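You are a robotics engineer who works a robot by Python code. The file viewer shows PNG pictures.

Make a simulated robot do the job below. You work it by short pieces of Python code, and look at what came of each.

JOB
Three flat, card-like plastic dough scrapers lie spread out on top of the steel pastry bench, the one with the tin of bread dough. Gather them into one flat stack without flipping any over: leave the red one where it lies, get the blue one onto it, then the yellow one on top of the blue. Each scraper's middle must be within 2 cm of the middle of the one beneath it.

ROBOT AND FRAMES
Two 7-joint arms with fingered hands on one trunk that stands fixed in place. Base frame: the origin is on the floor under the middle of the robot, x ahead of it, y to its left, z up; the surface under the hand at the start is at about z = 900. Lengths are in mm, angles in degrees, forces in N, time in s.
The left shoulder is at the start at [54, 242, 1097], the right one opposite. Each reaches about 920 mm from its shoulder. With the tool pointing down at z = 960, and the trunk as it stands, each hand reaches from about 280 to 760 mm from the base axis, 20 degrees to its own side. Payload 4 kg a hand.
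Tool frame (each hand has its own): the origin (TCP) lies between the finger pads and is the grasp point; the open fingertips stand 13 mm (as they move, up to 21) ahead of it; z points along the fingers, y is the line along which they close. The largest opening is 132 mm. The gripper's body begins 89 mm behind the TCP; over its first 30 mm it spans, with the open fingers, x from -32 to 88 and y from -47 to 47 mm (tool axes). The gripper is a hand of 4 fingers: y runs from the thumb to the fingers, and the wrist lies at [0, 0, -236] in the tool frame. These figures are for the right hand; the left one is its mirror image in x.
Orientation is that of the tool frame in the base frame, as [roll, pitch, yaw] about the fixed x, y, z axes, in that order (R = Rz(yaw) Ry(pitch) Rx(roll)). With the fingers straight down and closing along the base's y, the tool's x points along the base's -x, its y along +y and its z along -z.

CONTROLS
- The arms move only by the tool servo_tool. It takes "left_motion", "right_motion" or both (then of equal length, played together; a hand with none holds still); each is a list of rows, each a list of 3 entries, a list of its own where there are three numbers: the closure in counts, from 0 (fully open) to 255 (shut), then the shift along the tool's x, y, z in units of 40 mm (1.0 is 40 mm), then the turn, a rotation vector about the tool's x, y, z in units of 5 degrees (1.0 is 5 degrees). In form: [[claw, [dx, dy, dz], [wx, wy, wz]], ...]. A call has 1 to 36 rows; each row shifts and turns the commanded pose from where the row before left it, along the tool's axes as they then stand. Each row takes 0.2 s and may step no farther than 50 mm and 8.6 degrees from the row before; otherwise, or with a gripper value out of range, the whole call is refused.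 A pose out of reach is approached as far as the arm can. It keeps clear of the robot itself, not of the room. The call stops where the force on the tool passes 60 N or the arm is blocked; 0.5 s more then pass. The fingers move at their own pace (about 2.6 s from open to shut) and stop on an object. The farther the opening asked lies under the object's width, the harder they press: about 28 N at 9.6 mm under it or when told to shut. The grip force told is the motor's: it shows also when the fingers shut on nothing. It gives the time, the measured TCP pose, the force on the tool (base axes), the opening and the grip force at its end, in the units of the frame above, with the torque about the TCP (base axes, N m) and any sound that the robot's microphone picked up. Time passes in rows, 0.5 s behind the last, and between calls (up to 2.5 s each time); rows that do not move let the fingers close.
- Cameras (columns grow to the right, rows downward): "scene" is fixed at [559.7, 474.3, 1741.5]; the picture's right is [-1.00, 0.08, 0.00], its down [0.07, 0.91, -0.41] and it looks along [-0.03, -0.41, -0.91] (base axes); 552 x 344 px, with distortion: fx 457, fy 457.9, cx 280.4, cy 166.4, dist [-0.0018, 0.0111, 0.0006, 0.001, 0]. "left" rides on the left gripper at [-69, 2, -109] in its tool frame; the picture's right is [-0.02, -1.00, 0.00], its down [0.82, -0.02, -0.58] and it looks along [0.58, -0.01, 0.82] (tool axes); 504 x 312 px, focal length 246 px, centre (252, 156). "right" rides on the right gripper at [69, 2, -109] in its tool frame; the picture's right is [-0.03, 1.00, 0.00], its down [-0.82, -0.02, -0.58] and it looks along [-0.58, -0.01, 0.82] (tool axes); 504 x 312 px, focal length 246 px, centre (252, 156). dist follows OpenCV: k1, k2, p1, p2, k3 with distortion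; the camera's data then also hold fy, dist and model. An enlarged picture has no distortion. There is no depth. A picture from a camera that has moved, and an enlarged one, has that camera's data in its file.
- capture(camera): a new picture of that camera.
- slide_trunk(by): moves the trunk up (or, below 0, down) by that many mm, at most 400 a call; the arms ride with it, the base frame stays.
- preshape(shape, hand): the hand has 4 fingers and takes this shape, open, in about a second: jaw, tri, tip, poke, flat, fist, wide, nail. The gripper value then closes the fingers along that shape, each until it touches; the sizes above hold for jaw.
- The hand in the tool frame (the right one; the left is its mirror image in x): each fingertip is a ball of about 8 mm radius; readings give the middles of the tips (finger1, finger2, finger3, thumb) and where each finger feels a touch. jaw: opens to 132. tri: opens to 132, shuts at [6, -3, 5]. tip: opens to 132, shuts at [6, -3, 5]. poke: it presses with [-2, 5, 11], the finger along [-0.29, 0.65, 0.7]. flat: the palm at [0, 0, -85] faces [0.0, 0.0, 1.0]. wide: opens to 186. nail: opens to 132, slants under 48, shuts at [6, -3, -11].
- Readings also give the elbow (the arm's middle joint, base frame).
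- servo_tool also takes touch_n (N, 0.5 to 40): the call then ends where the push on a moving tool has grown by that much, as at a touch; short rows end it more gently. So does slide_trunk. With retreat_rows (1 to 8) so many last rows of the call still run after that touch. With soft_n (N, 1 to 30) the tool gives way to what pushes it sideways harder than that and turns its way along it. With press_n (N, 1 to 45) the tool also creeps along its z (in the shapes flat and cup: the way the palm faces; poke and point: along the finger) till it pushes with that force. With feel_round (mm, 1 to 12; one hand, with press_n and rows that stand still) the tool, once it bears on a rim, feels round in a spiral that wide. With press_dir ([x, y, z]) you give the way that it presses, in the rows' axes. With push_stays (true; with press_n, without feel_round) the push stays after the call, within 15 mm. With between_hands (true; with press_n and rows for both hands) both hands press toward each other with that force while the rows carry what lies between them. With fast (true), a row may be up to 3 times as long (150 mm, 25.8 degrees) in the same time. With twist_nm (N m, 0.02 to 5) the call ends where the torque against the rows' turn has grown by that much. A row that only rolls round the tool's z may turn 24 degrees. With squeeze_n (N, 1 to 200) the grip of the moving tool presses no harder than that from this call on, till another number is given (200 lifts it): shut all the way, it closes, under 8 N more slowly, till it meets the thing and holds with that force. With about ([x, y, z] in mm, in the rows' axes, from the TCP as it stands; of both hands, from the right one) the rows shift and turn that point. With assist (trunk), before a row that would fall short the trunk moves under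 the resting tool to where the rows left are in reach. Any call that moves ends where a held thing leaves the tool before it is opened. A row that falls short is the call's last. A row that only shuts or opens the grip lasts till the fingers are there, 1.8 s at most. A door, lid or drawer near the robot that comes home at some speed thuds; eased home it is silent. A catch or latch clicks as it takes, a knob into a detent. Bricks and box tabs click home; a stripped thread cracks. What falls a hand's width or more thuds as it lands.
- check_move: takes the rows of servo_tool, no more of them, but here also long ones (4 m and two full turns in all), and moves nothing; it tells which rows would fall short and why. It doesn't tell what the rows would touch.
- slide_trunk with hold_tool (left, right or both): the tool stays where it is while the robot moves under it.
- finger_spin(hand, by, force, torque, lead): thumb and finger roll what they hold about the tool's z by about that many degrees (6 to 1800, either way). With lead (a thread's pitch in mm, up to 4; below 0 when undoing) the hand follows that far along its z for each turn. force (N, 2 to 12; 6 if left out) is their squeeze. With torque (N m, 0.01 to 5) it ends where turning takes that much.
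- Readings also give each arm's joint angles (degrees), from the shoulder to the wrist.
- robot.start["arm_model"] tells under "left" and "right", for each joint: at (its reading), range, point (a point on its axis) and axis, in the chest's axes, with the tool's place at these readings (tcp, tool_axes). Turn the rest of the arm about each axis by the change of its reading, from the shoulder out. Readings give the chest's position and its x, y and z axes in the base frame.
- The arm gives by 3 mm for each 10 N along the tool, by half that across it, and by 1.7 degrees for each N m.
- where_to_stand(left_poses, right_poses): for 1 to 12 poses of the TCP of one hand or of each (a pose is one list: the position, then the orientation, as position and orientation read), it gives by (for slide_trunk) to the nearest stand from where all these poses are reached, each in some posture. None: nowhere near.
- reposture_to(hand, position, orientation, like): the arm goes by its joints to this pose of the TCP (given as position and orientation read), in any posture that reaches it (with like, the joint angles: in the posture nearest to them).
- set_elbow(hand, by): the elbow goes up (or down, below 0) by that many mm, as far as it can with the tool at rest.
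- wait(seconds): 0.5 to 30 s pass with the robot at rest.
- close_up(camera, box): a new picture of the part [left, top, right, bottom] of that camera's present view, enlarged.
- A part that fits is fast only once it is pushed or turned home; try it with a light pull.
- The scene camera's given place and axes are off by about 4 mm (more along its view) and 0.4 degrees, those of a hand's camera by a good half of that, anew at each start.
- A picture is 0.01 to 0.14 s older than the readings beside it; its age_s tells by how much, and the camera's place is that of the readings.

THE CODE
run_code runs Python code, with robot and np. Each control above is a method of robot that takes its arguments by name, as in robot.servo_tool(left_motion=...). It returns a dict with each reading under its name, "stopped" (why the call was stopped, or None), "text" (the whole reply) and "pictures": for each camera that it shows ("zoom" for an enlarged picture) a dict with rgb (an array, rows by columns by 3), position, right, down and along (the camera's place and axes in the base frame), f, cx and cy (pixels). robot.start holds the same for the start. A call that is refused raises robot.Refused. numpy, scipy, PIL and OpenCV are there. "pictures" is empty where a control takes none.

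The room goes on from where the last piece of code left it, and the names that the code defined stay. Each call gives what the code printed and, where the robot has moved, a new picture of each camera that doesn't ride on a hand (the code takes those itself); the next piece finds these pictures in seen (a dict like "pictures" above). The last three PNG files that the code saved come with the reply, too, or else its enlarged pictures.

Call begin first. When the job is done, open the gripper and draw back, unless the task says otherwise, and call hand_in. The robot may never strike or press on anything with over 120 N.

Request:
begin()

```text
The code runs in /workdir/runs/start0.
clock: 0.0
left_position: [483.4, 423.5, 1164.0]
left_orientation: [-179.9, -0.2, -179.9]
left_force: [0.4, 0.6, 0.4]
left_wrist_torque: [-0.01, -0.01, -0.01]
left_finger_gap: 131.9
left_grip_force: 0.2
left_shape: jaw
left_fingertips: [[-18.1, 73.8, 4.7], [17.3, 73.9, 5.0], [17.7, -74.7, 5.5], [-17.9, -73.7, 5.0]]
left_joint angles: [145.5, 56.6, -109.0, 81.3, -67.3, 115.2, -64.5]
left_elbow: [208.1, 521.7, 1253.1]
right_position: [544.5, 11.4, 1045.1]
right_orientation: [179.9, -0.1, 179.9]
right_force: [0.1, 0.0, -0.2]
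right_wrist_torque: [0.01, -0.02, 0.0]
right_finger_gap: 131.9
right_grip_force: 0.1
right_shape: jaw
right_fingertips: [[17.0, 74.3, 4.7], [-17.4, 73.6, 5.1], [-18.1, -73.0, 5.1], [18.2, -73.9, 5.4]]
right_joint angles: [103.4, 6.1, -66.0, 73.6, 88.7, -115.2, -21.6]
right_elbow: [405.0, -250.5, 1144.3]
trunk travel left (down, up): [-325.0, 430.0]
chest position: [34.4, -0.0, 1099.2]
chest axes: [[0.9913, 0.0, -0.1318], [0.0, 1.0, -0.0001], [0.1318, 0.0001, 0.9913]]
at 0 s; pictures: scene
```

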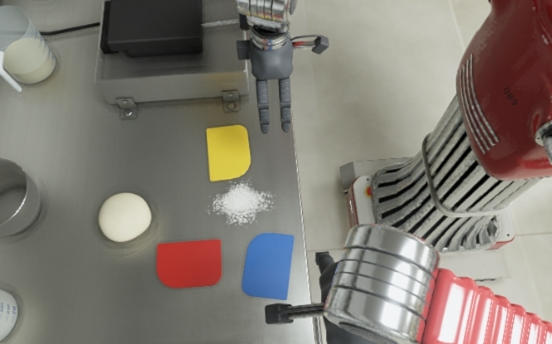

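```python
import numpy as np
from PIL import Image
print(robot.start.keys())
print(robot.start['arm_model'])
for k,v in robot.start['pictures'].items():
    print(k,{a:b for a,b in v.items() if a!='rgb'})
z=robot.close_up(camera='scene',box=[130,100,340,320])
print(z['text'])
Image.fromarray(z['pictures']['zoom']['rgb']).save('z.png')
for c in ['left','right']:
    r=robot.capture(camera=c)
    print(r['text'])
    p=r['pictures'][c]
    print({a:b for a,b in p.items() if a!='rgb'})
    Image.fromarray(p['rgb']).resize((1008,624),Image.LANCZOS).save(c+'.png')
```

```text
dict_keys(['stopped', 'text', 'clock', 'left_position', 'left_orientation', 'left_force', 'left_wrist_torque', 'left_finger_gap', 'left_grip_force', 'left_shape', 'left_fingertips', 'left_joint angles', 'left_elbow', 'right_position', 'right_orientation', 'right_force', 'right_wrist_torque', 'right_finger_gap', 'right_grip_force', 'right_shape', 'right_fingertips', 'right_joint angles', 'right_elbow', 'trunk travel left (down, up)', 'chest position', 'chest axes', 'pictures', 'arm_model'])
{'left': {'at': [145.48, 56.57, -108.98, 81.31, -67.29, 115.21, -64.46], 'range': [[-66.0, 170.0], [-23.0, 147.0], [-147.0, 147.0], [2.0, 144.0], [-164.0, 164.0], [-115.0, 115.0], [-172.0, 172.0]], 'point': [[18.7, 170.4, 1.4], [18.7, 242.3, 1.4], [51.8, 330.8, 49.6], [151.0, 521.3, 176.5], [235.9, 508.6, 243.5], [403.1, 422.2, 361.1], [410.4, 422.2, 306.6]], 'axis': [[0.0, -1.0, -0.0001], [-0.8245, 0.0, 0.5658], [-0.3117, -0.8345, -0.4543], [0.6262, 0.1792, -0.7588], [-0.7536, 0.389, -0.5299], [0.4264, 0.9028, 0.0563], [-0.1317, 0.0004, 0.9913]], 'slides': [False, False, False, False, False, False, False], 'tcp': [434.2, 422.1, 126.8], 'tool_axes': [[-0.9913, -0.0011, -0.1317], [-0.001, 1.0, -0.0006], [0.1317, -0.0004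, -0.9913]]}, 'right': {'at': [103.36, 6.06, -66.04, 73.55, 88.73, -115.2, -21.57], 'range': [[-66.0, 170.0], [-23.0, 147.0], [-147.0, 147.0], [2.0, 144.0], [-164.0, 164.0], [-115.0, 115.0], [-172.0, 172.0]], 'point': [[18.7, -170.5, 1.4], [18.7, -242.5, 1.4], [121.3, -253.6, 25.9], [360.7, -251.7, 95.8], [417.9, -174.9, 147.7], [478.6, 11.9, 251.0], [485.8, 11.9, 196.5]], 'axis': [[0.0, -1.0, -0.0001], [0.232, 0.0001, -0.9727], [0.9673, -0.1055, 0.2307], [-0.2537, -0.4039, 0.8789], [0.2734, 0.8416, 0.4657], [0.922, -0.3674, 0.1226], [0.1317, -0.0002, -0.9913]], 'slides': [False, False, False, False, False, False, False], 'tcp': [509.7, 11.9, 16.8], 'tool_axes': [[-0.9913, -0.0003, -0.1317], [-0.0002, 1.0, -0.0002], [0.1317, -0.0002, -0.9913]]}}
scene {'position': array([ 559.7,  474.3, 1741.5]), 'right': array([-0.9968,  0.0804,  0.    ]), 'down': array([ 0.0735,  0.9104, -0.4072]), 'along': array([-0.0328, -0.4059, -0.9133]), 'f': 457.0, 'cx': 280.4, 'cy': 166.4, 'fy': 457.9, 'dist': array([-0.0018,  0.0111,  0.0006,  0.001 ,  0.    ]), 'model': 'radial', 'age_s': 0.029}
right {'position': array([ 473.9,   14.4, 1153.8]), 'right': array([ 0.0249,  0.9997, -0.0011]), 'down': array([ 0.8163, -0.0196,  0.5773]), 'along': array([ 0.5771, -0.0153, -0.8165]), 'f': 245.8, 'cx': 252.0, 'cy': 156.0, 'age_s': 0.055}
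left {'position': array([ 552.7,  424.4, 1274. ]), 'right': array([ 0.0266, -0.9997,  0.0028]), 'down': array([-0.815 , -0.0201,  0.5792]), 'along': array([-0.5789, -0.0177, -0.8152]), 'f': 245.8, 'cx': 252.0, 'cy': 156.0, 'age_s': 0.044}
1.58 times; it has an f, cx and cy of its own
taken
{'position': array([ 552.7,  424.4, 1274. ]), 'right': array([ 0.0266, -0.9997,  0.0028]), 'down': array([-0.815 , -0.0201,  0.5792]), 'along': array([-0.5789, -0.0177, -0.8152]), 'f': 245.8, 'cx': 252.0, 'cy': 156.0, 'age_s': 0.044}
taken
{'position': array([ 473.9,   14.4, 1153.8]), 'right': array([ 0.0249,  0.9997, -0.0011]), 'down': array([ 0.8163, -0.0196,  0.5773]), 'along': array([ 0.5771, -0.0153, -0.8165]), 'f': 245.8, 'cx': 252.0, 'cy': 156.0, 'age_s': 0.055}
at 0 s; pictures: z.png, left.png, right.png
```

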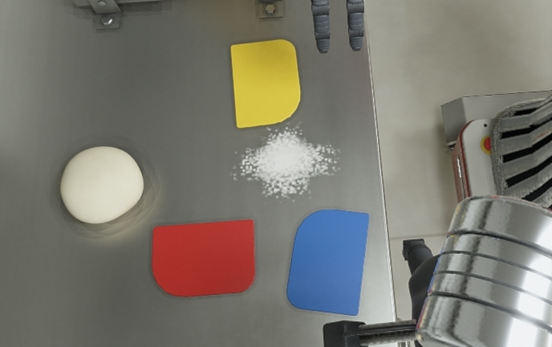

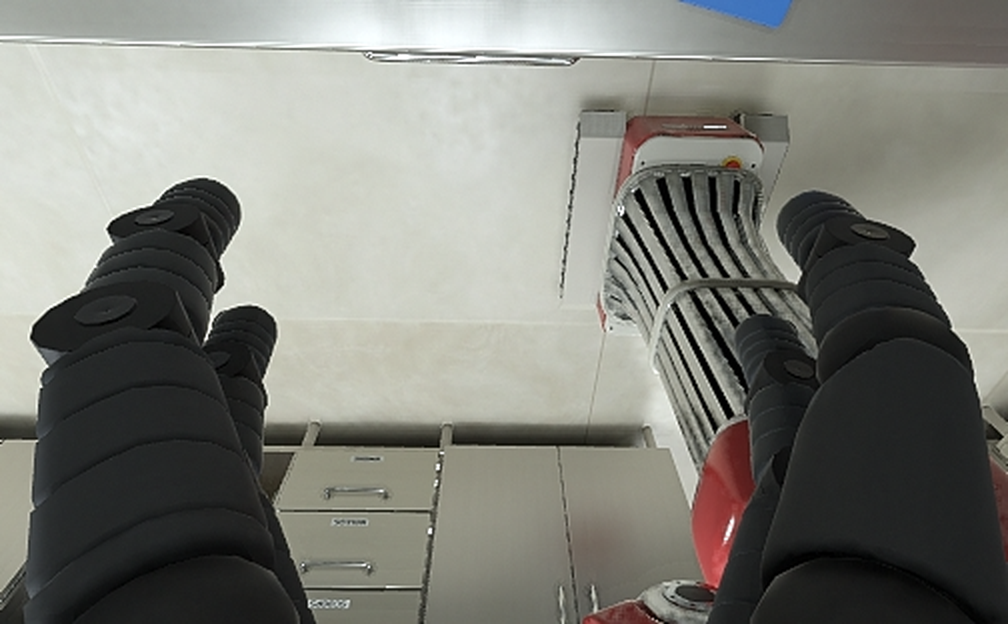

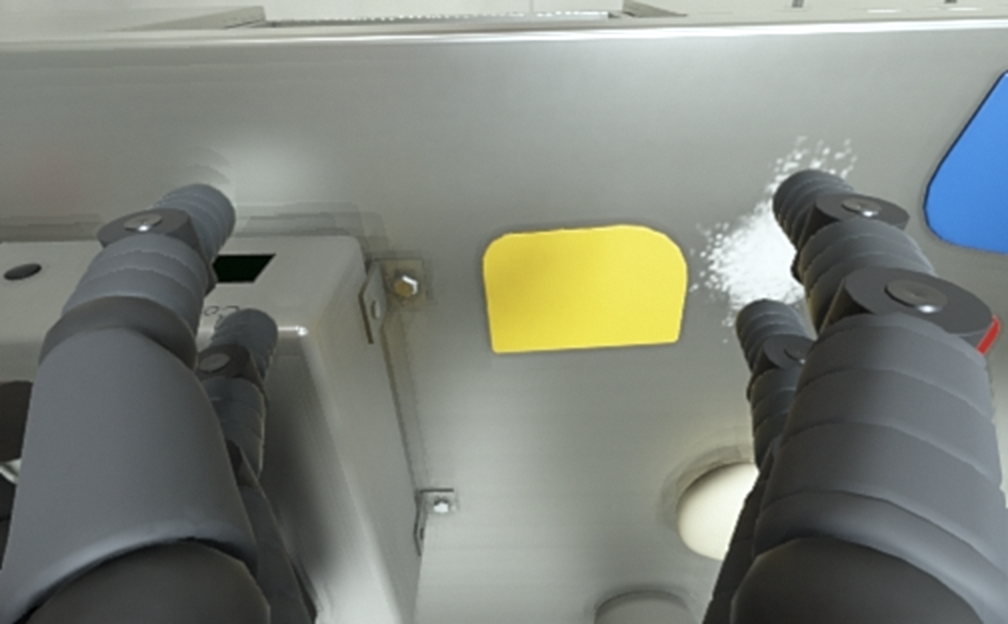

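```python
import cv2
from scipy.spatial.transform import Rotation as Rot
def ray(p,u,v):
    u=np.atleast_1d(np.asarray(u,float)); v=np.atleast_1d(np.asarray(v,float))
    f=p['f']; fy=p.get('fy',f)
    if 'dist' in p:
        K=np.array([[f,0,p['cx']],[0,fy,p['cy']],[0,0,1]])
        xy=cv2.undistortPoints(np.stack([u,v],1).reshape(-1,1,2),K,np.array(p['dist'])).reshape(-1,2)
    else:
        xy=np.stack([(u-p['cx'])/f,(v-p['cy'])/fy],1)
    return xy[:,:1]*np.array(p['right'])+xy[:,1:]*np.array(p['down'])+np.array(p['along'])
def onplane(p,u,v,z=900):
    d=ray(p,u,v); o=np.array(p['position'])
    t=(z-o[2])/d[:,2]
    return o+d*t[:,None]
def proj(p,P):
    P=np.atleast_2d(P)-np.array(p['position'])
    z=P@np.array(p['along'])
    return np.stack([p['cx']+p['f']*(P@np.array(p['right']))/z,p['cy']+p.get('fy',p['f'])*(P@np.array(p['down']))/z],1)
def mask(rgb,c):
    h=cv2.cvtColor(rgb,cv2.COLOR_RGB2HSV).astype(int)
    H,S,V=h[...,0],h[...,1],h[...,2]
    if c=='red': m=((H<8)|(H>172))&(S>120)&(V>70)
    if c=='blue': m=(H>100)&(H<120)&(S>90)&(V>70)
    if c=='yellow': m=(H>18)&(H<35)&(S>110)&(V>90)
    return m.astype(np.uint8)
def outline(p,c,z=900,near=None):
    m=mask(p['rgb'],c)
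    cs,_=cv2.findContours(m,cv2.RETR_EXTERNAL,cv2.CHAIN_APPROX_NONE)
    cs=[k for k in cs if cv2.contourArea(k)>100]
    out=[]
    for k in cs:
        k=k.reshape(-1,2)
        P=onplane(p,k[:,0],k[:,1],z)
        out.append(P)
    if near is not None:
        out.sort(key=lambda P:np.linalg.norm(P[:,:2].mean(0)-near))
    else:
        out.sort(key=lambda P:-len(P))
    return out[0] if out else None
def desc(P):
    xy=P[:,:2].astype(np.float32)
    r=cv2.minAreaRect(xy)
    M=cv2.moments(xy)
    return dict(rect_c=np.round(r[0],1),size=np.round(r[1],1),ang=round(r[2],1),centroid=np.round([M['m10']/M['m00'],M['m01']/M['m00']],1),box=np.round(cv2.boxPoints(r),0).tolist())
zp=z['pictures']['zoom']
print({a:b for a,b in zp.items() if a!='rgb'})
for c,n in [('red',(700,330)),('blue',(570,330)),('yellow',(630,60))]:
    print(c,desc(outline(zp,c,near=n)))
pr=robot.capture(camera='right')['pictures']['right']
for zz in [890,900,910]:
    print(zz,desc(outline(pr,'yellow',zz)), desc(outline(zp,'yellow',zz)))
sp=robot.start['pictures']['scene']
print('edge',onplane(sp,[293,297,303,310,315],[130,180,240,300,340]))
print('edge right cam',onplane(pr,[20,250,480],[22,15,14]))
pl=robot.capture(camera='left')['pictures']['left']
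print('edge left cam',onplane(pl,[20,150,350,480],[21,25,30,33]))
print('flour',onplane(sp,[207,275,240,240],[203,203,180,226]))
print('dough',onplane(sp,[125],[217],920))
print('machine',onplane(sp,[222,240,100,248],[112,112,105,98]))
```

```text
{'position': array([ 559.7,  474.3, 1741.5]), 'right': array([-0.9968,  0.0804,  0.    ]), 'down': array([ 0.0735,  0.9104, -0.4072]), 'along': array([-0.0328, -0.4059, -0.9133]), 'f': 721.2, 'cx': 347.7, 'cy': 104.7, 'age_s': 0.029}
red {'rect_c': array([714., 282.]), 'size': array([ 85.1, 119.6]), 'ang': 89.9, 'centroid': array([712.6, 280.5]), 'box': [[654.0, 240.0], [774.0, 239.0], [774.0, 324.0], [654.0, 325.0]]}
blue {'rect_c': array([569. , 294.3]), 'size': array([119.8,  84.3]), 'ang': 78.2, 'centroid': array([567.9, 295.9]), 'box': [[515.0, 244.0], [598.0, 227.0], [623.0, 344.0], [540.0, 362.0]]}
yellow {'rect_c': array([633. ,  58.7]), 'size': array([ 87. , 122.9]), 'ang': 2.7, 'centroid': array([634.5,  57.3]), 'box': [[587.0, 118.0], [592.0, -5.0], [679.0, -1.0], [674.0, 122.0]]}
890 {'rect_c': array([645.6,  60.7]), 'size': array([ 91.1, 127.5]), 'ang': 3.3, 'centroid': array([647.6,  59.1]), 'box': [[596.0, 122.0], [604.0, -6.0], [695.0, -0.0], [687.0, 127.0]]} {'rect_c': array([633.8,  53.8]), 'size': array([ 88.1, 124.3]), 'ang': 2.7, 'centroid': array([635.4,  52.3]), 'box': [[587.0, 114.0], [593.0, -10.0], [681.0, -6.0], [675.0, 118.0]]}
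900 {'rect_c': array([639.1,  58.9]), 'size': array([ 87.7, 122.7]), 'ang': 3.3, 'centroid': array([641. ,  57.4]), 'box': [[592.0, 118.0], [599.0, -5.0], [686.0, 0.0], [679.0, 123.0]]} {'rect_c': array([633. ,  58.7]), 'size': array([ 87. , 122.9]), 'ang': 2.7, 'centroid': array([634.5,  57.3]), 'box': [[587.0, 118.0], [592.0, -5.0], [679.0, -1.0], [674.0, 122.0]]}
910 {'rect_c': array([632.5,  57.2]), 'size': array([ 84.2, 117.9]), 'ang': 3.3, 'centroid': array([634.4,  55.7]), 'box': [[587.0, 114.0], [594.0, -4.0], [678.0, 1.0], [671.0, 118.0]]} {'rect_c': array([632.1,  63.7]), 'size': array([ 86. , 121.4]), 'ang': 2.7, 'centroid': array([633.6,  62.2]), 'box': [[586.0, 122.0], [592.0, 1.0], [678.0, 5.0], [672.0, 126.0]]}
edge [[496.53865359  19.54456632 900.        ]
 [498.93858101 132.43716757 900.        ]
 [499.30449174 254.49717128 900.        ]
 [497.88164573 364.03318135 900.        ]
 [496.4557334  430.9787894  900.        ]]
edge right cam [[ 498.28444703 -198.53055371  900.        ]
 [ 497.92486594   11.70400119  900.        ]
 [ 502.25956966  217.99221438  900.        ]]
edge left cam [[501.21153924 732.86774131 900.        ]
 [500.98018403 559.98472676 900.        ]
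 [502.03073811 287.73372037 900.        ]
 [503.03589023 107.22113796 900.        ]]
flour [[678.24900128 166.42823054 900.        ]
 [546.22878398 177.06616252 900.        ]
 [612.0100436  123.32081655 900.        ]
 [616.23184593 217.81792528 900.        ]]
dough [[829.39793327 189.11507844 920.        ]]
machine [[643.30627608 -35.91981201 900.        ]
 [605.07490317 -32.81838429 900.        ]
 [904.05257798 -74.51034358 900.        ]
 [586.29286996 -66.33044006 900.        ]]
at 0 s; pictures: none, as the robot has not moved
```

```python
r=robot.preshape(shape='nail',hand='left'); print(r['text'])
ims=[]
for c in [0,60,90,130,170,220]:
    r=robot.servo_tool(left_motion=[[c,[0,0,0],[0,0,0]]]*2)
    print(c,r['left_finger_gap'],r['left_fingertips'])
    ims.append(robot.capture(camera='left')['pictures']['left']['rgb'])
Image.fromarray(np.vstack([np.hstack(ims[0:2]),np.hstack(ims[2:4]),np.hstack(ims[4:6])])).save('n.png')
for poses in ([[714,282,905,180,0,180]],[[714,282,905,180,0,90]],[[714,282,905,180,0,-90]],[[569,294,905,180,0,90]],[[569,294,905,180,0,-90]]):
    try:
        print(poses,robot.where_to_stand(left_poses=poses)['text'])
    except Exception as e: print(e)
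```

```text
clock: 0.9
left_position: [483.5, 423.6, 1164.4]
left_orientation: [-179.9, -0.2, -179.9]
left_force: [0.1, 0.8, -0.1]
left_wrist_torque: [0.02, 0.01, -0.01]
left_finger_gap: 131.9
left_grip_force: 0.0
left_shape: nail
left_fingertips: [[-18.1, 73.8, 4.7], [17.3, 73.9, 5.0], [17.7, -74.7, 5.5], [-17.9, -73.7, 5.0]]
left_joint angles: [145.5, 56.5, -109.0, 81.1, -67.3, 115.3, -64.5]
left_elbow: [208.1, 521.7, 1253.1]
right_position: [544.5, 11.6, 1045.6]
right_orientation: [179.9, -0.1, 179.9]
right_force: [0.2, 0.4, 0.4]
right_wrist_torque: [0.01, -0.05, 0.01]
right_finger_gap: 131.9
right_grip_force: 0.1
right_shape: jaw
right_fingertips: [[17.0, 74.3, 4.7], [-17.4, 73.6, 5.1], [-18.1, -73.0, 5.1], [18.2, -73.9, 5.4]]
right_joint angles: [103.4, 6.0, -66.0, 73.4, 88.8, -115.3, -21.6]
right_elbow: [406.5, -251.2, 1144.8]
trunk travel left (down, up): [-325.0, 430.0]
chest position: [34.4, -0.0, 1099.2]
chest axes: [[0.9913, 0.0, -0.1318], [0.0, 1.0, -0.0001], [0.1318, 0.0001, 0.9913]]
0 131.9 [[-18.1, 73.8, 4.7], [17.3, 73.9, 5.0], [17.7, -74.7, 5.5], [-17.9, -73.7, 5.0]]
60 98.9 [[-18.4, 57.2, 5.4], [18.3, 57.2, 5.0], [18.4, -57.6, 5.2], [-17.9, -58.0, 4.3]]
90 84.1 [[-18.3, 50.2, 5.1], [18.3, 49.6, 4.9], [17.7, -50.3, 4.0], [-17.7, -51.2, 4.8]]
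130 64.3 [[-17.5, 36.9, -0.6], [17.9, 37.8, -0.2], [17.5, -37.5, -1.2], [-17.8, -37.7, 0.4]]
170 45.9 [[-18.7, 28.6, -11.5], [18.3, 29.5, -11.6], [17.9, -28.9, -11.1], [-18.4, -32.2, -10.1]]
220 17.3 [[-18.1, 16.8, -10.8], [17.3, 15.8, -11.2], [17.7, -16.6, -11.5], [-18.4, -17.2, -11.0]]
[[714, 282, 905, 180, 0, 180]] by: None
[[714, 282, 905, 180, 0, 90]] by: None
[[714, 282, 905, 180, 0, -90]] by: None
[[569, 294, 905, 180, 0, 90]] by: 0.0
[[569, 294, 905, 180, 0, -90]] by: 0.0
at 9 s; pictures: scene, n.png
```

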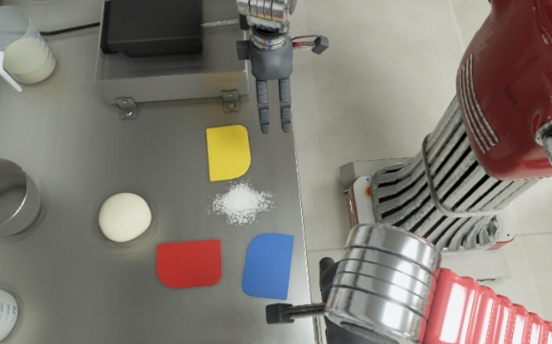

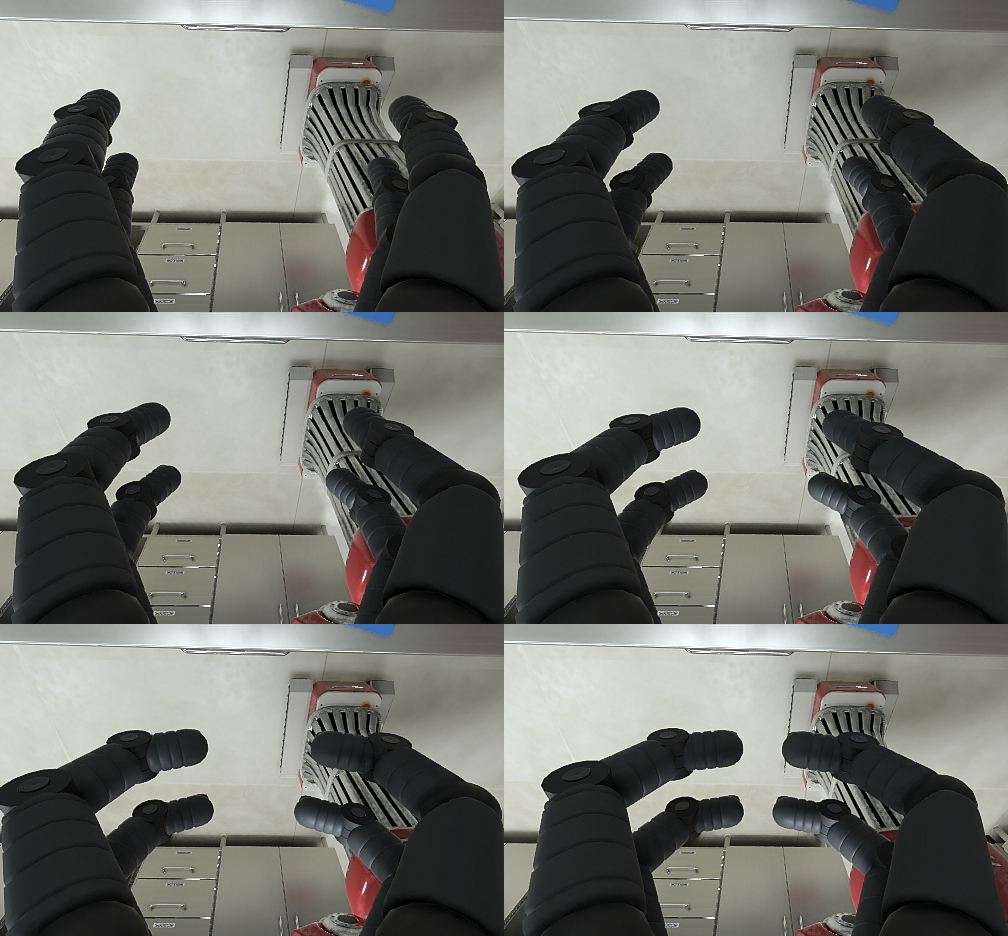

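```python
def pose(r,h):
    return np.array(r[h+'_position'],float),Rot.from_euler('xyz',r[h+'_orientation'],degrees=True).as_matrix()
def profile(r,p,h,xplane):
    T,R=pose(r,h)
    s=3
    ys=np.arange(-100,100,1/s); zs=np.arange(-100,30,1/s)
    Y,Z=np.meshgrid(ys,zs)
    P=np.stack([np.full(Y.size,xplane),Y.ravel(),Z.ravel()],1)@R.T+T
    uv=proj(p,P).astype(np.float32)
    im=cv2.remap(p['rgb'],uv[:,0].reshape(Y.shape),uv[:,1].reshape(Y.shape),cv2.INTER_LINEAR)
    im=(255*(im/255.)**0.6).astype(np.uint8)
    for y in range(-100,100,20): cv2.line(im,((y+100)*s,0),((y+100)*s,im.shape[0]),(255,0,0) if y==0 else (0,160,255),1)
    for zz in range(-100,30,20): cv2.line(im,(0,(zz+100)*s),(im.shape[1],(zz+100)*s),(255,0,0) if zz==0 else (0,160,255),1)
    return im
r=robot.preshape(shape='jaw',hand='left')
ims=[]
for c in [90,190,225,255]:
    r=robot.servo_tool(left_motion=[[c,[0,0,0],[0,0,0]]]*3)
    print(c,r['left_finger_gap'],r['left_fingertips'],r['left_grip_force'])
    p=robot.capture(camera='left')['pictures']['left']
    ims.append(profile(r,p,'left',-18))
Image.fromarray(np.vstack([np.hstack(ims[0:2]),np.hstack(ims[2:4])])).save('n.png')
Image.fromarray(p['rgb']).resize((1008,624),Image.LANCZOS).save('left.png')
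```

```text
90 82.6 [[-18.6, 50.7, 5.2], [17.2, 49.9, 5.1], [17.6, -50.5, 4.6], [-18.5, -50.3, 4.9]] 0.0
190 32.5 [[-17.4, 24.3, 5.8], [17.6, 25.1, 5.6], [17.7, -24.6, 5.3], [-18.0, -24.0, 5.0]] 0.1
225 15.9 [[-18.2, 15.9, 5.2], [18.5, 16.3, 5.2], [17.7, -15.4, 5.4], [-18.1, -14.3, 4.7]] 0.0
255 0.3 [[-17.6, 5.0, 4.6], [18.9, 5.1, 4.9], [18.1, -5.3, 4.3], [-18.0, -4.6, 4.2]] 28.2
at 17 s; pictures: scene, n.png, left.png
```

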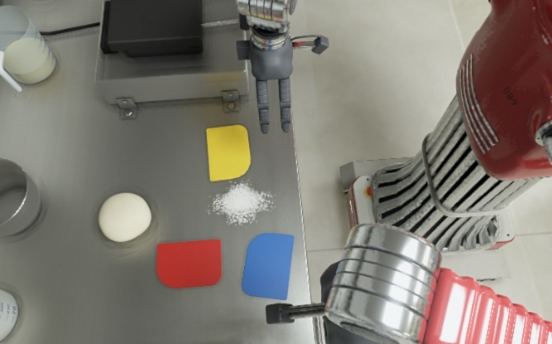

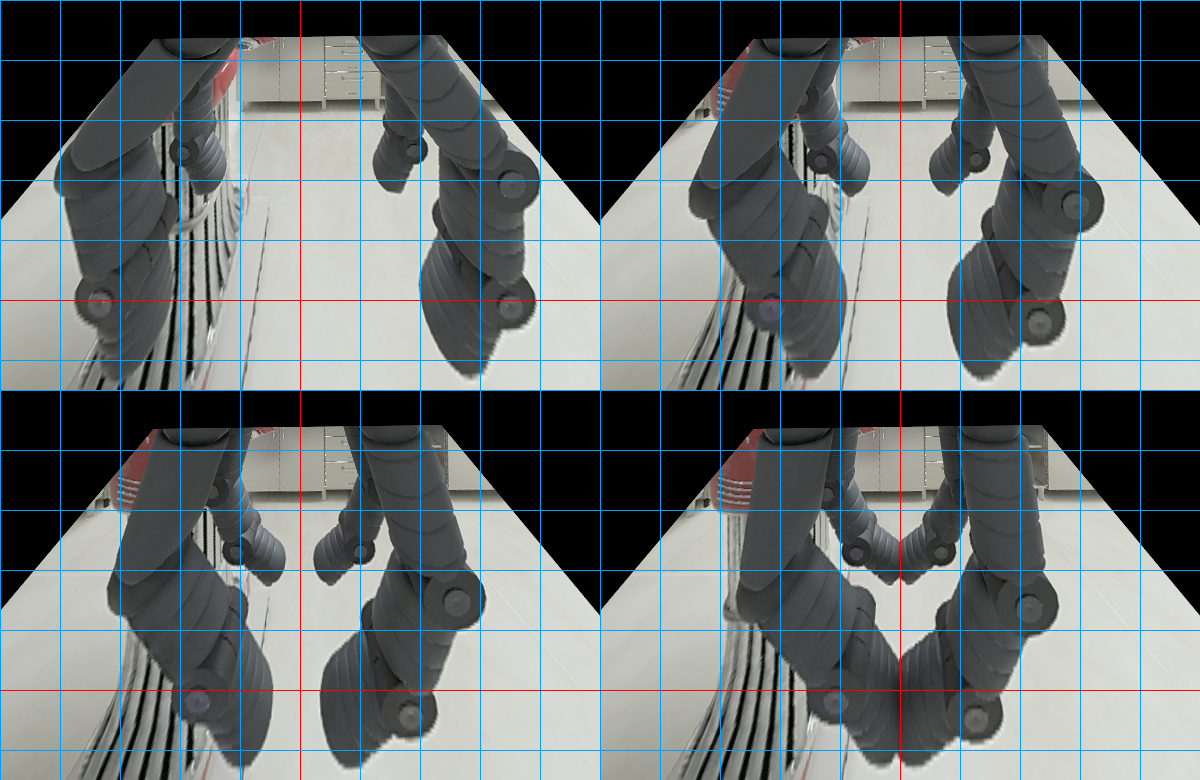

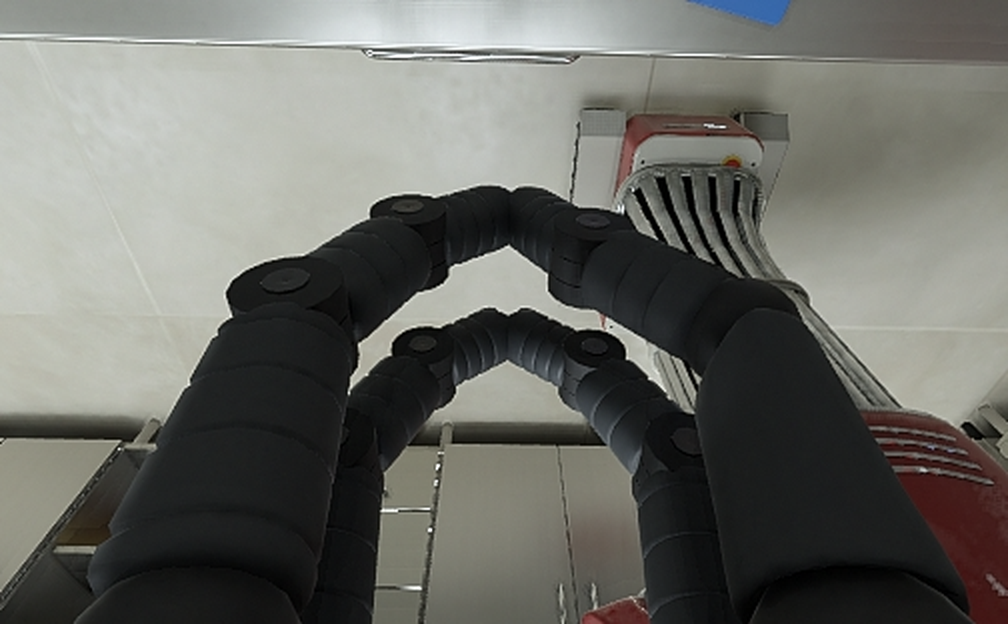

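```python
state={'r':r}
CL={'left':255,'right':0}
def cur(h): return pose(state['r'],h)
def Rdown(yaw):  # fingers down; yaw=180 is the start orientation
    return Rot.from_euler('xyz',[180,0,yaw],degrees=True).as_matrix()
def Rside(psi,pitch,up=1):
    ps,pt=np.radians([psi,pitch])
    zt=np.array([np.cos(ps)*np.cos(pt),np.sin(ps)*np.cos(pt),-np.sin(pt)])
    yt=up*np.array([np.cos(ps)*np.sin(pt),np.sin(ps)*np.sin(pt),np.cos(pt)])
    return np.stack([np.cross(yt,zt),yt,zt],1)
def eul(R): return Rot.from_matrix(R).as_euler('xyz',degrees=True).tolist()
def rows_between(T0,R0,T1,R1,c,step=30,astep=6,n=None,c0=None):
    T1=np.array(T1,float)
    rv=Rot.from_matrix(R0.T@R1).as_rotvec()
    if n is None: n=int(max(1,np.ceil(np.linalg.norm(T1-T0)/step),np.ceil(np.degrees(np.linalg.norm(rv))/astep)))
    rows=[];R=R0.copy();d=(T1-T0)/n
    for i in range(n):
        ci=c if c0 is None else c0+(c-c0)*(i+1)/n
        rows.append([float(ci),(R.T@d/40).tolist(),(np.degrees(rv)/n/5).tolist()])
        R=R@Rot.from_rotvec(rv/n).as_matrix()
    return rows
def brief(r,h):
    print(h,'pos',r[h+'_position'],'ori',r[h+'_orientation'],'F',r[h+'_force'],'gap',r[h+'_finger_gap'],'grip',r[h+'_grip_force'],'J',r[h+'_joint angles'],'stop',r['stopped'])
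def servo(h,rows,quiet=False,**kw):
    r=robot.servo_tool(**{h+'_motion':rows},**kw); state['r']=r; CL[h]=rows[-1][0]
    if not quiet: brief(r,h)
    return r
def move(h,T,R=None,c=None,step=30,astep=6,n=None,quiet=False,**kw):
    T0,R0=cur(h)
    if R is None: R=R0
    if c is None: c=CL[h]
    rows=rows_between(T0,R0,T,R,c,step,astep,n)
    for i in range(0,len(rows),36):
        r=servo(h,rows[i:i+36],quiet=quiet,**kw)
        if r['stopped']: break
    return r
def check(h,way):
    T0,R0=cur(h);rows=[]
    for T,R in way:
        rows+=rows_between(T0,R0,T,R,CL[h],step=120,astep=25);T0,R0=np.array(T,float),R
    return robot.check_move(**{h+'_motion':rows})['text']
def wts(h,way):
    return robot.where_to_stand(**{h+'_poses':[list(map(float,T))+eul(R) for T,R in way]})['text']
for up in (1,-1):
    print('up',up)
    print(' pick blue',wts('left',[([470,320,901],Rside(0,0,up))]))
    print(' pick yellow',wts('left',[([470,50,901],Rside(0,0,up))]),wts('left',[([470,50,901],Rside(-20,0,up))]),wts('right',[([470,50,901],Rside(0,0,up))]))
    for pt in (20,45,80):
        print(' place',pt,wts('left',[([660,275,935],Rside(0,pt,up))]),wts('right',[([660,275,935],Rside(0,pt,up))]))
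for pt in (30,40,50):
  for ps in (36,50,70):
    print('press right',pt,ps,wts('right',[([760,265,915],Rside(ps,pt,1))]),wts('right',[([760,265,915],Rside(ps,pt,-1))]))
for yw in (90,130,180,230,270):
    print(yw,check('left',[([580,300,1000],Rdown(yw)),([580,300,915],Rdown(yw))]))
```

```text
up 1
 pick blue by: 0.0
 pick yellow by: 0.0 by: 0.0 by: 0.0
 place 20 by: 0.0 by: None
 place 45 by: 0.0 by: None
 place 80 by: 0.0 by: None
up -1
 pick blue by: 0.0
 pick yellow by: 0.0 by: 0.0 by: 0.0
 place 20 by: 0.0 by: None
 place 45 by: 0.0 by: None
 place 80 by: 0.0 by: None
press right 30 36 by: -200.0 by: -200.0
press right 30 50 by: -200.0 by: -200.0
press right 30 70 by: None by: None
press right 40 36 by: None by: None
press right 40 50 by: None by: None
press right 40 70 by: None by: None
press right 50 36 by: None by: None
press right 50 50 by: None by: None
press right 50 70 by: None by: None
90 every row is in reach
left fingertips at the last pose, as now bent (base frame): [[586.0, 283.0, 910.0], [586.0, 319.0, 910.0], [576.0, 319.0, 910.0], [577.0, 283.0, 911.0]]
130 every row is in reach
left fingertips at the last pose, as now bent (base frame): [[597.0, 290.0, 910.0], [573.0, 318.0, 910.0], [566.0, 311.0, 910.0], [590.0, 284.0, 911.0]]
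180 every row is in reach
left fingertips at the last pose, as now bent (base frame): [[599.0, 306.0, 910.0], [563.0, 306.0, 910.0], [563.0, 296.0, 910.0], [599.0, 297.0, 911.0]]
230 every row is in reach
left fingertips at the last pose, as now bent (base frame): [[589.0, 318.0, 910.0], [566.0, 290.0, 910.0], [573.0, 284.0, 910.0], [596.0, 312.0, 911.0]]
270 every row is in reach
left fingertips at the last pose, as now bent (base frame): [[576.0, 319.0, 910.0], [576.0, 283.0, 910.0], [586.0, 283.0, 910.0], [585.0, 319.0, 911.0]]
at 17 s; pictures: scene
```

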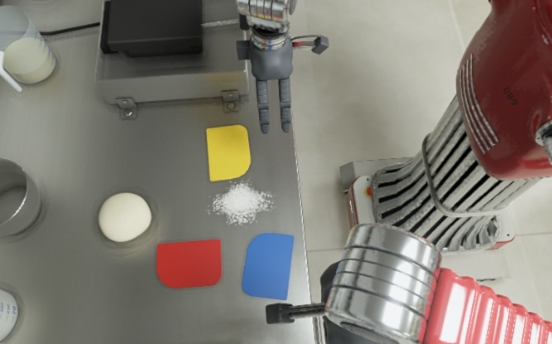

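```python
def cap(c,name=None,s=2):
    p=robot.capture(camera=c)['pictures'][c]
    im=Image.fromarray(p['rgb']); im.resize((im.width*s,im.height*s),Image.LANCZOS).save((name or c)+'.png')
    return p
def zoom(c,box,name='z'):
    p=robot.close_up(camera=c,box=box)['pictures']['zoom']
    im=Image.fromarray(p['rgb']); im.resize((im.width*2,im.height*2),Image.LANCZOS).save(name+'.png')
    return p
r=move('left',[590,300,1020],Rdown(168),c=0)
p=cap('left')
print(desc(outline(p,'blue',902)))
pr=cap('right')
```

```text
left pos [589.0, 300.0, 1020.8] ori [179.9, 0.3, 168.1] F [0.6, 0.4, 0.4] gap 131.1 grip 0.0 J [130.2, 41.6, -115.1, 80.3, -66.6, 91.7, -68.2] stop None
{'rect_c': array([574.3, 292.6]), 'size': array([120.9,  85.5]), 'ang': 78.9, 'centroid': array([575.8, 292.7]), 'box': [[521.0, 242.0], [605.0, 225.0], [628.0, 344.0], [544.0, 360.0]]}
at 19 s; pictures: scene, left.png, right.png
```

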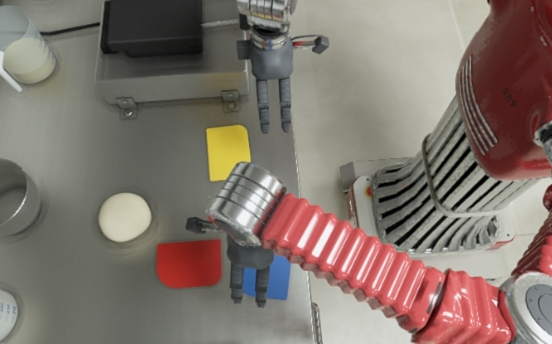

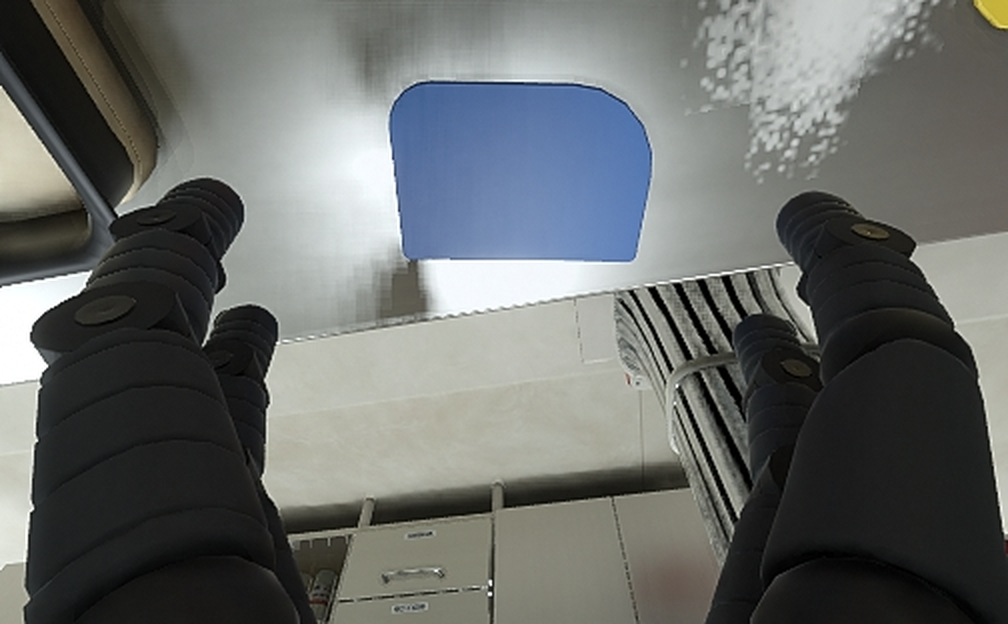

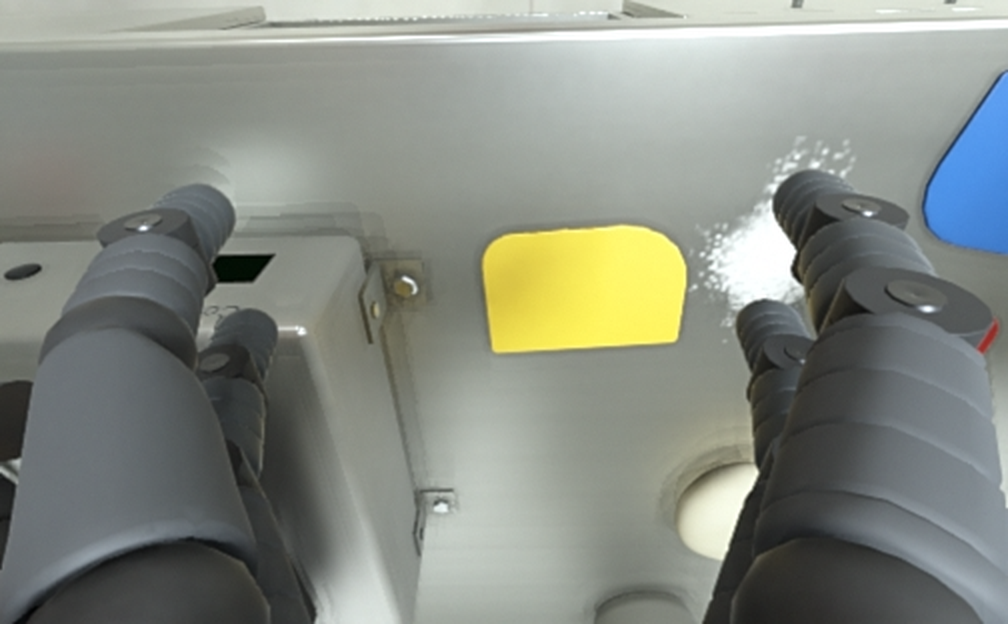

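```python
print('tin base',onplane(p,[78,76,60,50],[75,60,20,0]), 'if rim at 970',onplane(p,[58,0],[108,15],970))
print('flour',onplane(p,[345,375,378,350],[30,85,60,5]))
print('edge',onplane(p,[10,150,220,300,380,490],[191,170,158,146,134,118]))
zz=zoom('left',[250,30,334,82],'z')
zz2=zoom('left',[150,110,330,200],'z2')
zz3=zoom('scene',[200,250,552,344],'z3')
```

```text
tin base [[618.31363052 456.87354224 900.        ]
 [630.75574989 450.88490998 900.        ]
 [661.78825678 445.35303181 900.        ]
 [675.75840436 444.46939166 900.        ]] if rim at 970 [[611.81329563 431.53262175 970.        ]
 [668.67199161 428.38477598 970.        ]]
flour [[611.58214105 214.85104623 900.        ]
 [558.59052887 185.50887171 900.        ]
 [581.58530542 185.12921211 900.        ]
 [629.14017858 211.48867397 900.        ]]
edge [[501.36964757 626.6550332  900.        ]
 [501.03384942 437.78027    900.        ]
 [502.93546549 351.54144245 900.        ]
 [502.70347328 260.25469867 900.        ]
 [502.48670121 174.95693478 900.        ]
 [501.59964655  66.21116451 900.        ]]
at 19 s; pictures: z.png, z2.png, z3.png
```

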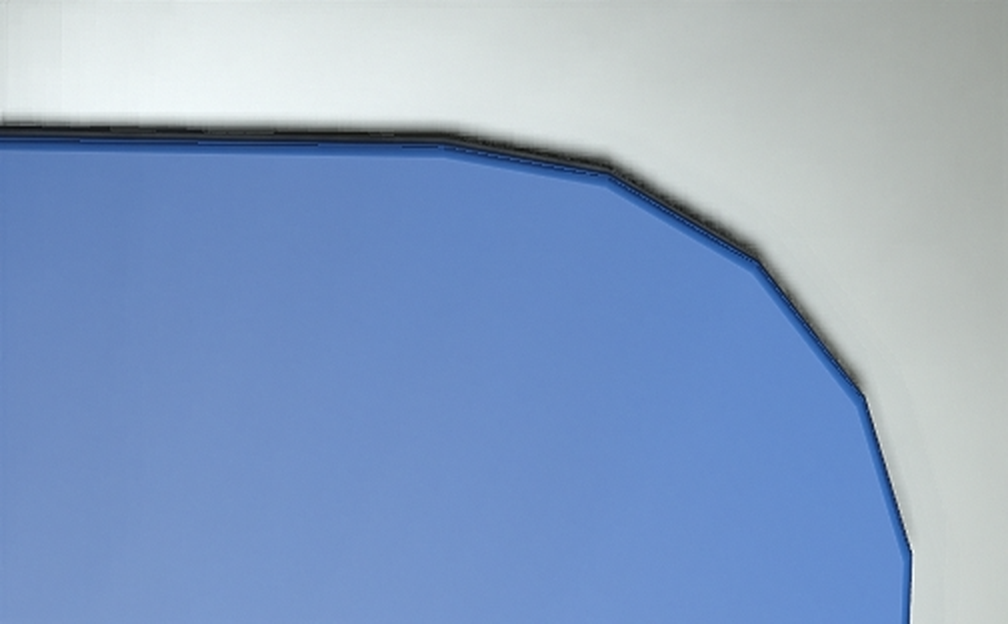

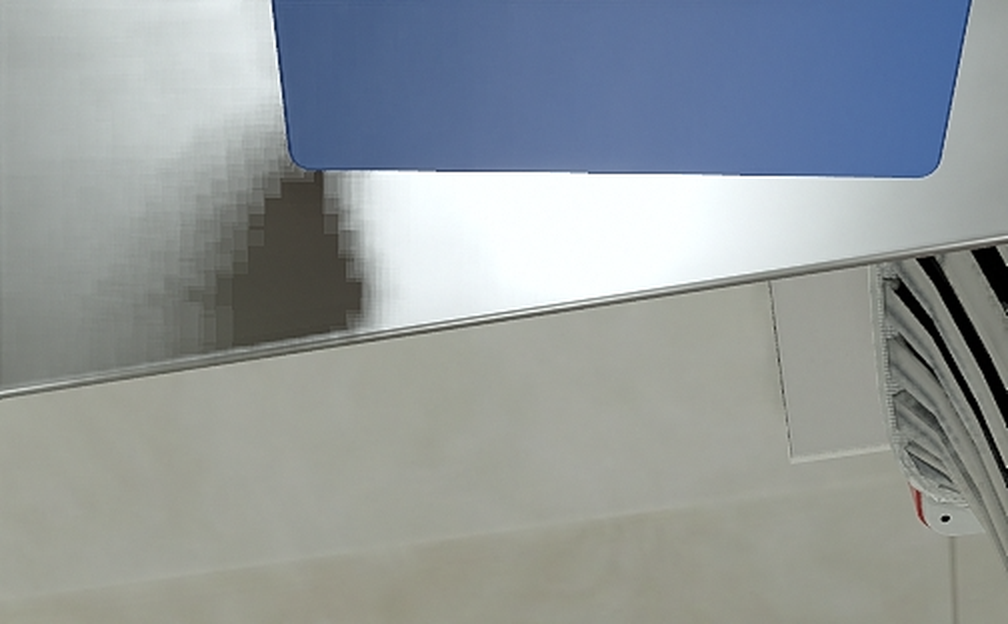

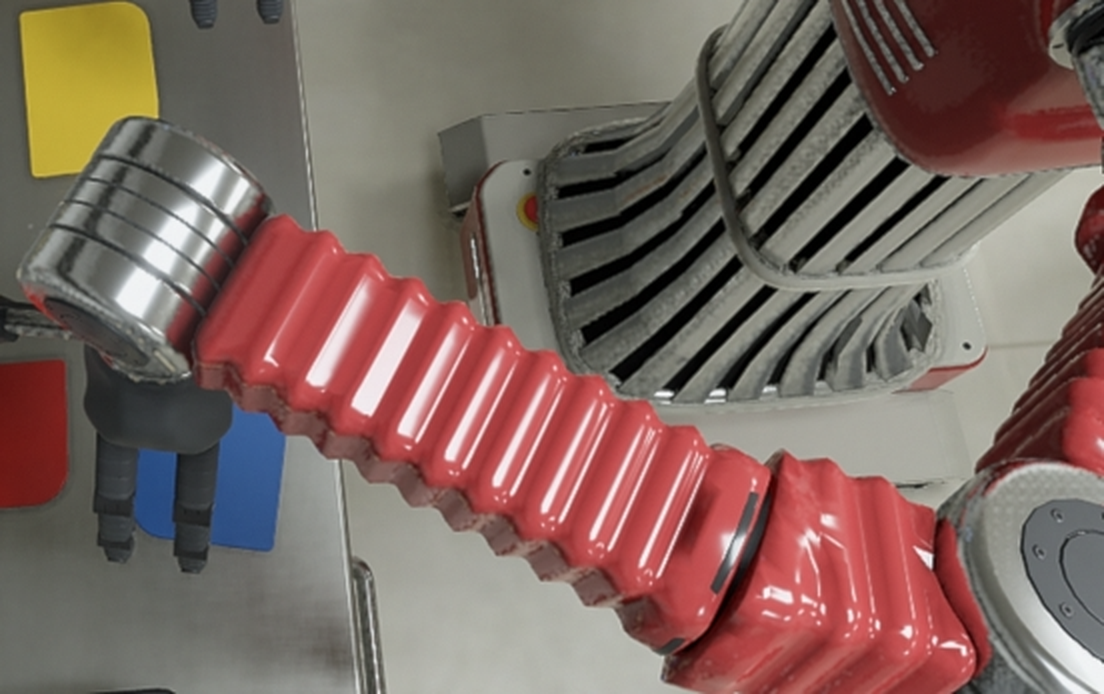

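```python
r=move('left',[571.5,278,935],Rdown(169),c=208)
r=servo('left',[[208,[0,0,0],[0,0,0]]]*4)
r=move('left',[571.5,278,908],Rdown(169),step=2,touch_n=2)
print(r['text'])
p=cap('left')
```

```text
left pos [571.9, 279.5, 934.5] ori [179.7, -0.1, 169.0] F [1.0, 0.1, 0.4] gap 76.3 grip 0.1 J [124.0, 44.0, -116.4, 90.4, -71.5, 83.1, -60.2] stop None
left pos [571.9, 279.4, 934.9] ori [179.8, -0.1, 169.0] F [0.1, -0.5, -0.3] gap 22.4 grip 0.1 J [124.0, 44.0, -116.4, 90.3, -71.5, 83.1, -60.2] stop None
left pos [571.3, 278.4, 917.7] ori [179.8, -0.1, 169.0] F [1.3, -0.9, -0.5] gap 24.9 grip 0.0 J [123.3, 43.8, -117.8, 90.8, -71.9, 81.0, -59.9] stop stopped in row 11 (left hand): the force on the tool changed by as much as was asked; the commanded pose now lies on the row's line, as far along as the tool got
clock: 24.3
left_position: [571.3, 278.4, 917.7]
left_orientation: [179.8, -0.1, 169.0]
left_force: [1.3, -0.9, -0.5]
left_wrist_torque: [-0.01, 0.01, -0.02]
left_finger_gap: 24.9
left_grip_force: 0.0
left_shape: jaw
left_fingertips: [[-17.9, 19.7, 4.9], [17.3, 20.2, 4.5], [18.4, -19.8, 5.2], [-17.8, -19.3, 5.6]]
left_joint angles: [123.3, 43.8, -117.8, 90.8, -71.9, 81.0, -59.9]
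left_elbow: [306.9, 470.1, 1199.0]
right_position: [543.8, 13.0, 1045.7]
right_orientation: [179.9, -0.1, 179.9]
right_force: [0.5, -0.2, 0.4]
right_wrist_torque: [-0.02, 0.01, 0.01]
right_finger_gap: 131.9
right_grip_force: 0.0
right_shape: jaw
right_fingertips: [[17.0, 74.3, 4.7], [-17.4, 73.6, 5.1], [-18.1, -73.0, 5.1], [18.2, -73.9, 5.4]]
right_joint angles: [103.8, 5.9, -65.8, 73.3, 88.9, -115.5, -21.5]
right_elbow: [402.2, -251.5, 1143.2]
left joints allow a turn about the tool's z of: [110.0, -240.0]
trunk travel left (down, up): [-322.0, 434.0]
chest position: [35.5, -0.4, 1093.7]
chest axes: [[0.9909, 0.0, -0.1347], [0.0, 1.0, 0.0], [0.1347, 0.0, 0.9909]]
stopped in row 11 (left hand): the force on the tool changed by as much as was asked; the commanded pose now lies on the row's line, as far along as the tool got
at 24 s; pictures: scene, left.png
```

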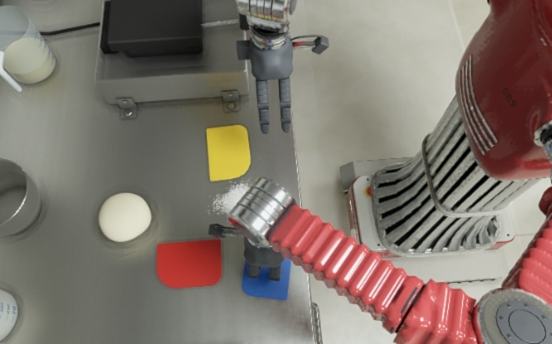

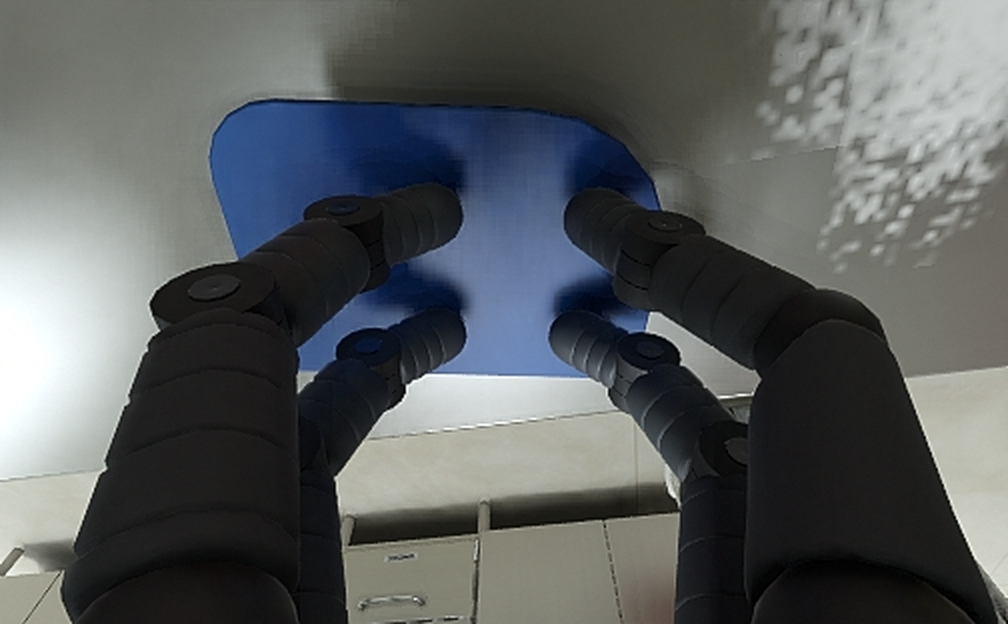

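```python
r=move('left',[571.5,278,908],Rdown(169),step=1.2,touch_n=4)
r=robot.wait(seconds=0.6); state['r']=r; brief(r,'left')
print([l for l in r['text'].split('\n') if 'touch' in l or 'feel' in l])
```

```text
left pos [570.9, 278.0, 918.4] ori [-179.8, 0.0, 169.0] F [-0.8, 0.1, 1.8] gap 26.0 grip 0.0 J [123.1, 44.0, -117.6, 90.8, -71.7, 80.8, -60.1] stop stopped in row 4 (left hand): the force on the tool changed by as much as was asked; the commanded pose now lies on the row's line, as far along as the tool got
left pos [570.9, 278.1, 918.4] ori [-179.8, 0.0, 169.0] F [0.1, -0.4, 1.5] gap 26.0 grip 0.0 J [123.1, 44.1, -117.6, 90.8, -71.7, 80.8, -60.2] stop None
['left_touch: [[-19.3, 19.3, 14.4], [18.4, 19.2, 14.1], [16.4, -19.2, 15.0], -]']
at 26 s; pictures: scene
```

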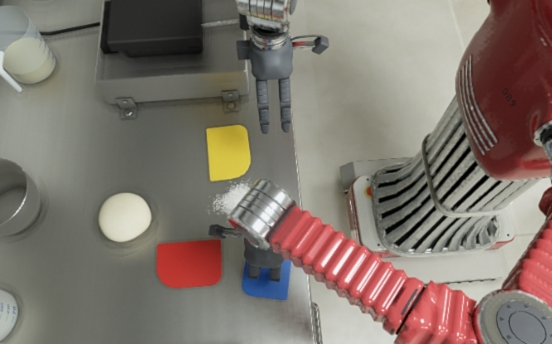

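```python
def touches(r): print([l for l in r['text'].split('\n') if 'touch' in l or 'feel' in l])
r=servo('left',[[208,[0,0,0],[0,0,0]]]*4,press_n=5); touches(r)
T,R=cur('left')
r=move('left',[566,300,T[2]],Rdown(169),step=4,press_n=5); touches(r)
T,R=cur('left')
r=move('left',[566,300,T[2]],Rdown(200),step=4,astep=3,press_n=5); touches(r)
p=cap('left')
print(desc(outline(p,'blue',903)))
```

```text
left pos [570.9, 278.1, 918.5] ori [-179.9, 0.1, 169.0] F [-0.6, 0.5, 6.3] gap 25.1 grip 0.1 J [123.1, 44.1, -117.6, 90.8, -71.9, 80.7, -60.1] stop None
['left_touch: [[-17.7, 19.8, 14.6], [19.2, 19.0, 13.8], -, -]']
left pos [566.8, 298.7, 917.7] ori [-179.8, 0.1, 169.0] F [-0.3, -0.3, 6.2] gap 25.9 grip 0.1 J [123.4, 46.9, -117.7, 91.7, -72.6, 81.4, -61.8] stop None
['left_touch: [[-19.5, 18.7, 14.3], [17.7, 20.3, 14.4], -, -]']
left pos [566.6, 301.4, 916.4] ori [179.7, -0.2, -160.4] F [1.1, 0.2, 6.3] gap 25.9 grip 0.1 J [124.3, 46.6, -119.0, 91.6, -72.1, 81.3, -31.5] stop None
['left_touch: [[-20.1, 19.2, 14.1], [17.9, 19.3, 14.3], -, -]']
{'rect_c': array([574.7, 293.4]), 'size': array([121.5,  84.6]), 'ang': 77.8, 'centroid': array([576.9, 304.6]), 'box': [[520.0, 243.0], [603.0, 225.0], [629.0, 344.0], [546.0, 362.0]]}
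at 32 s; pictures: scene, left.png
```

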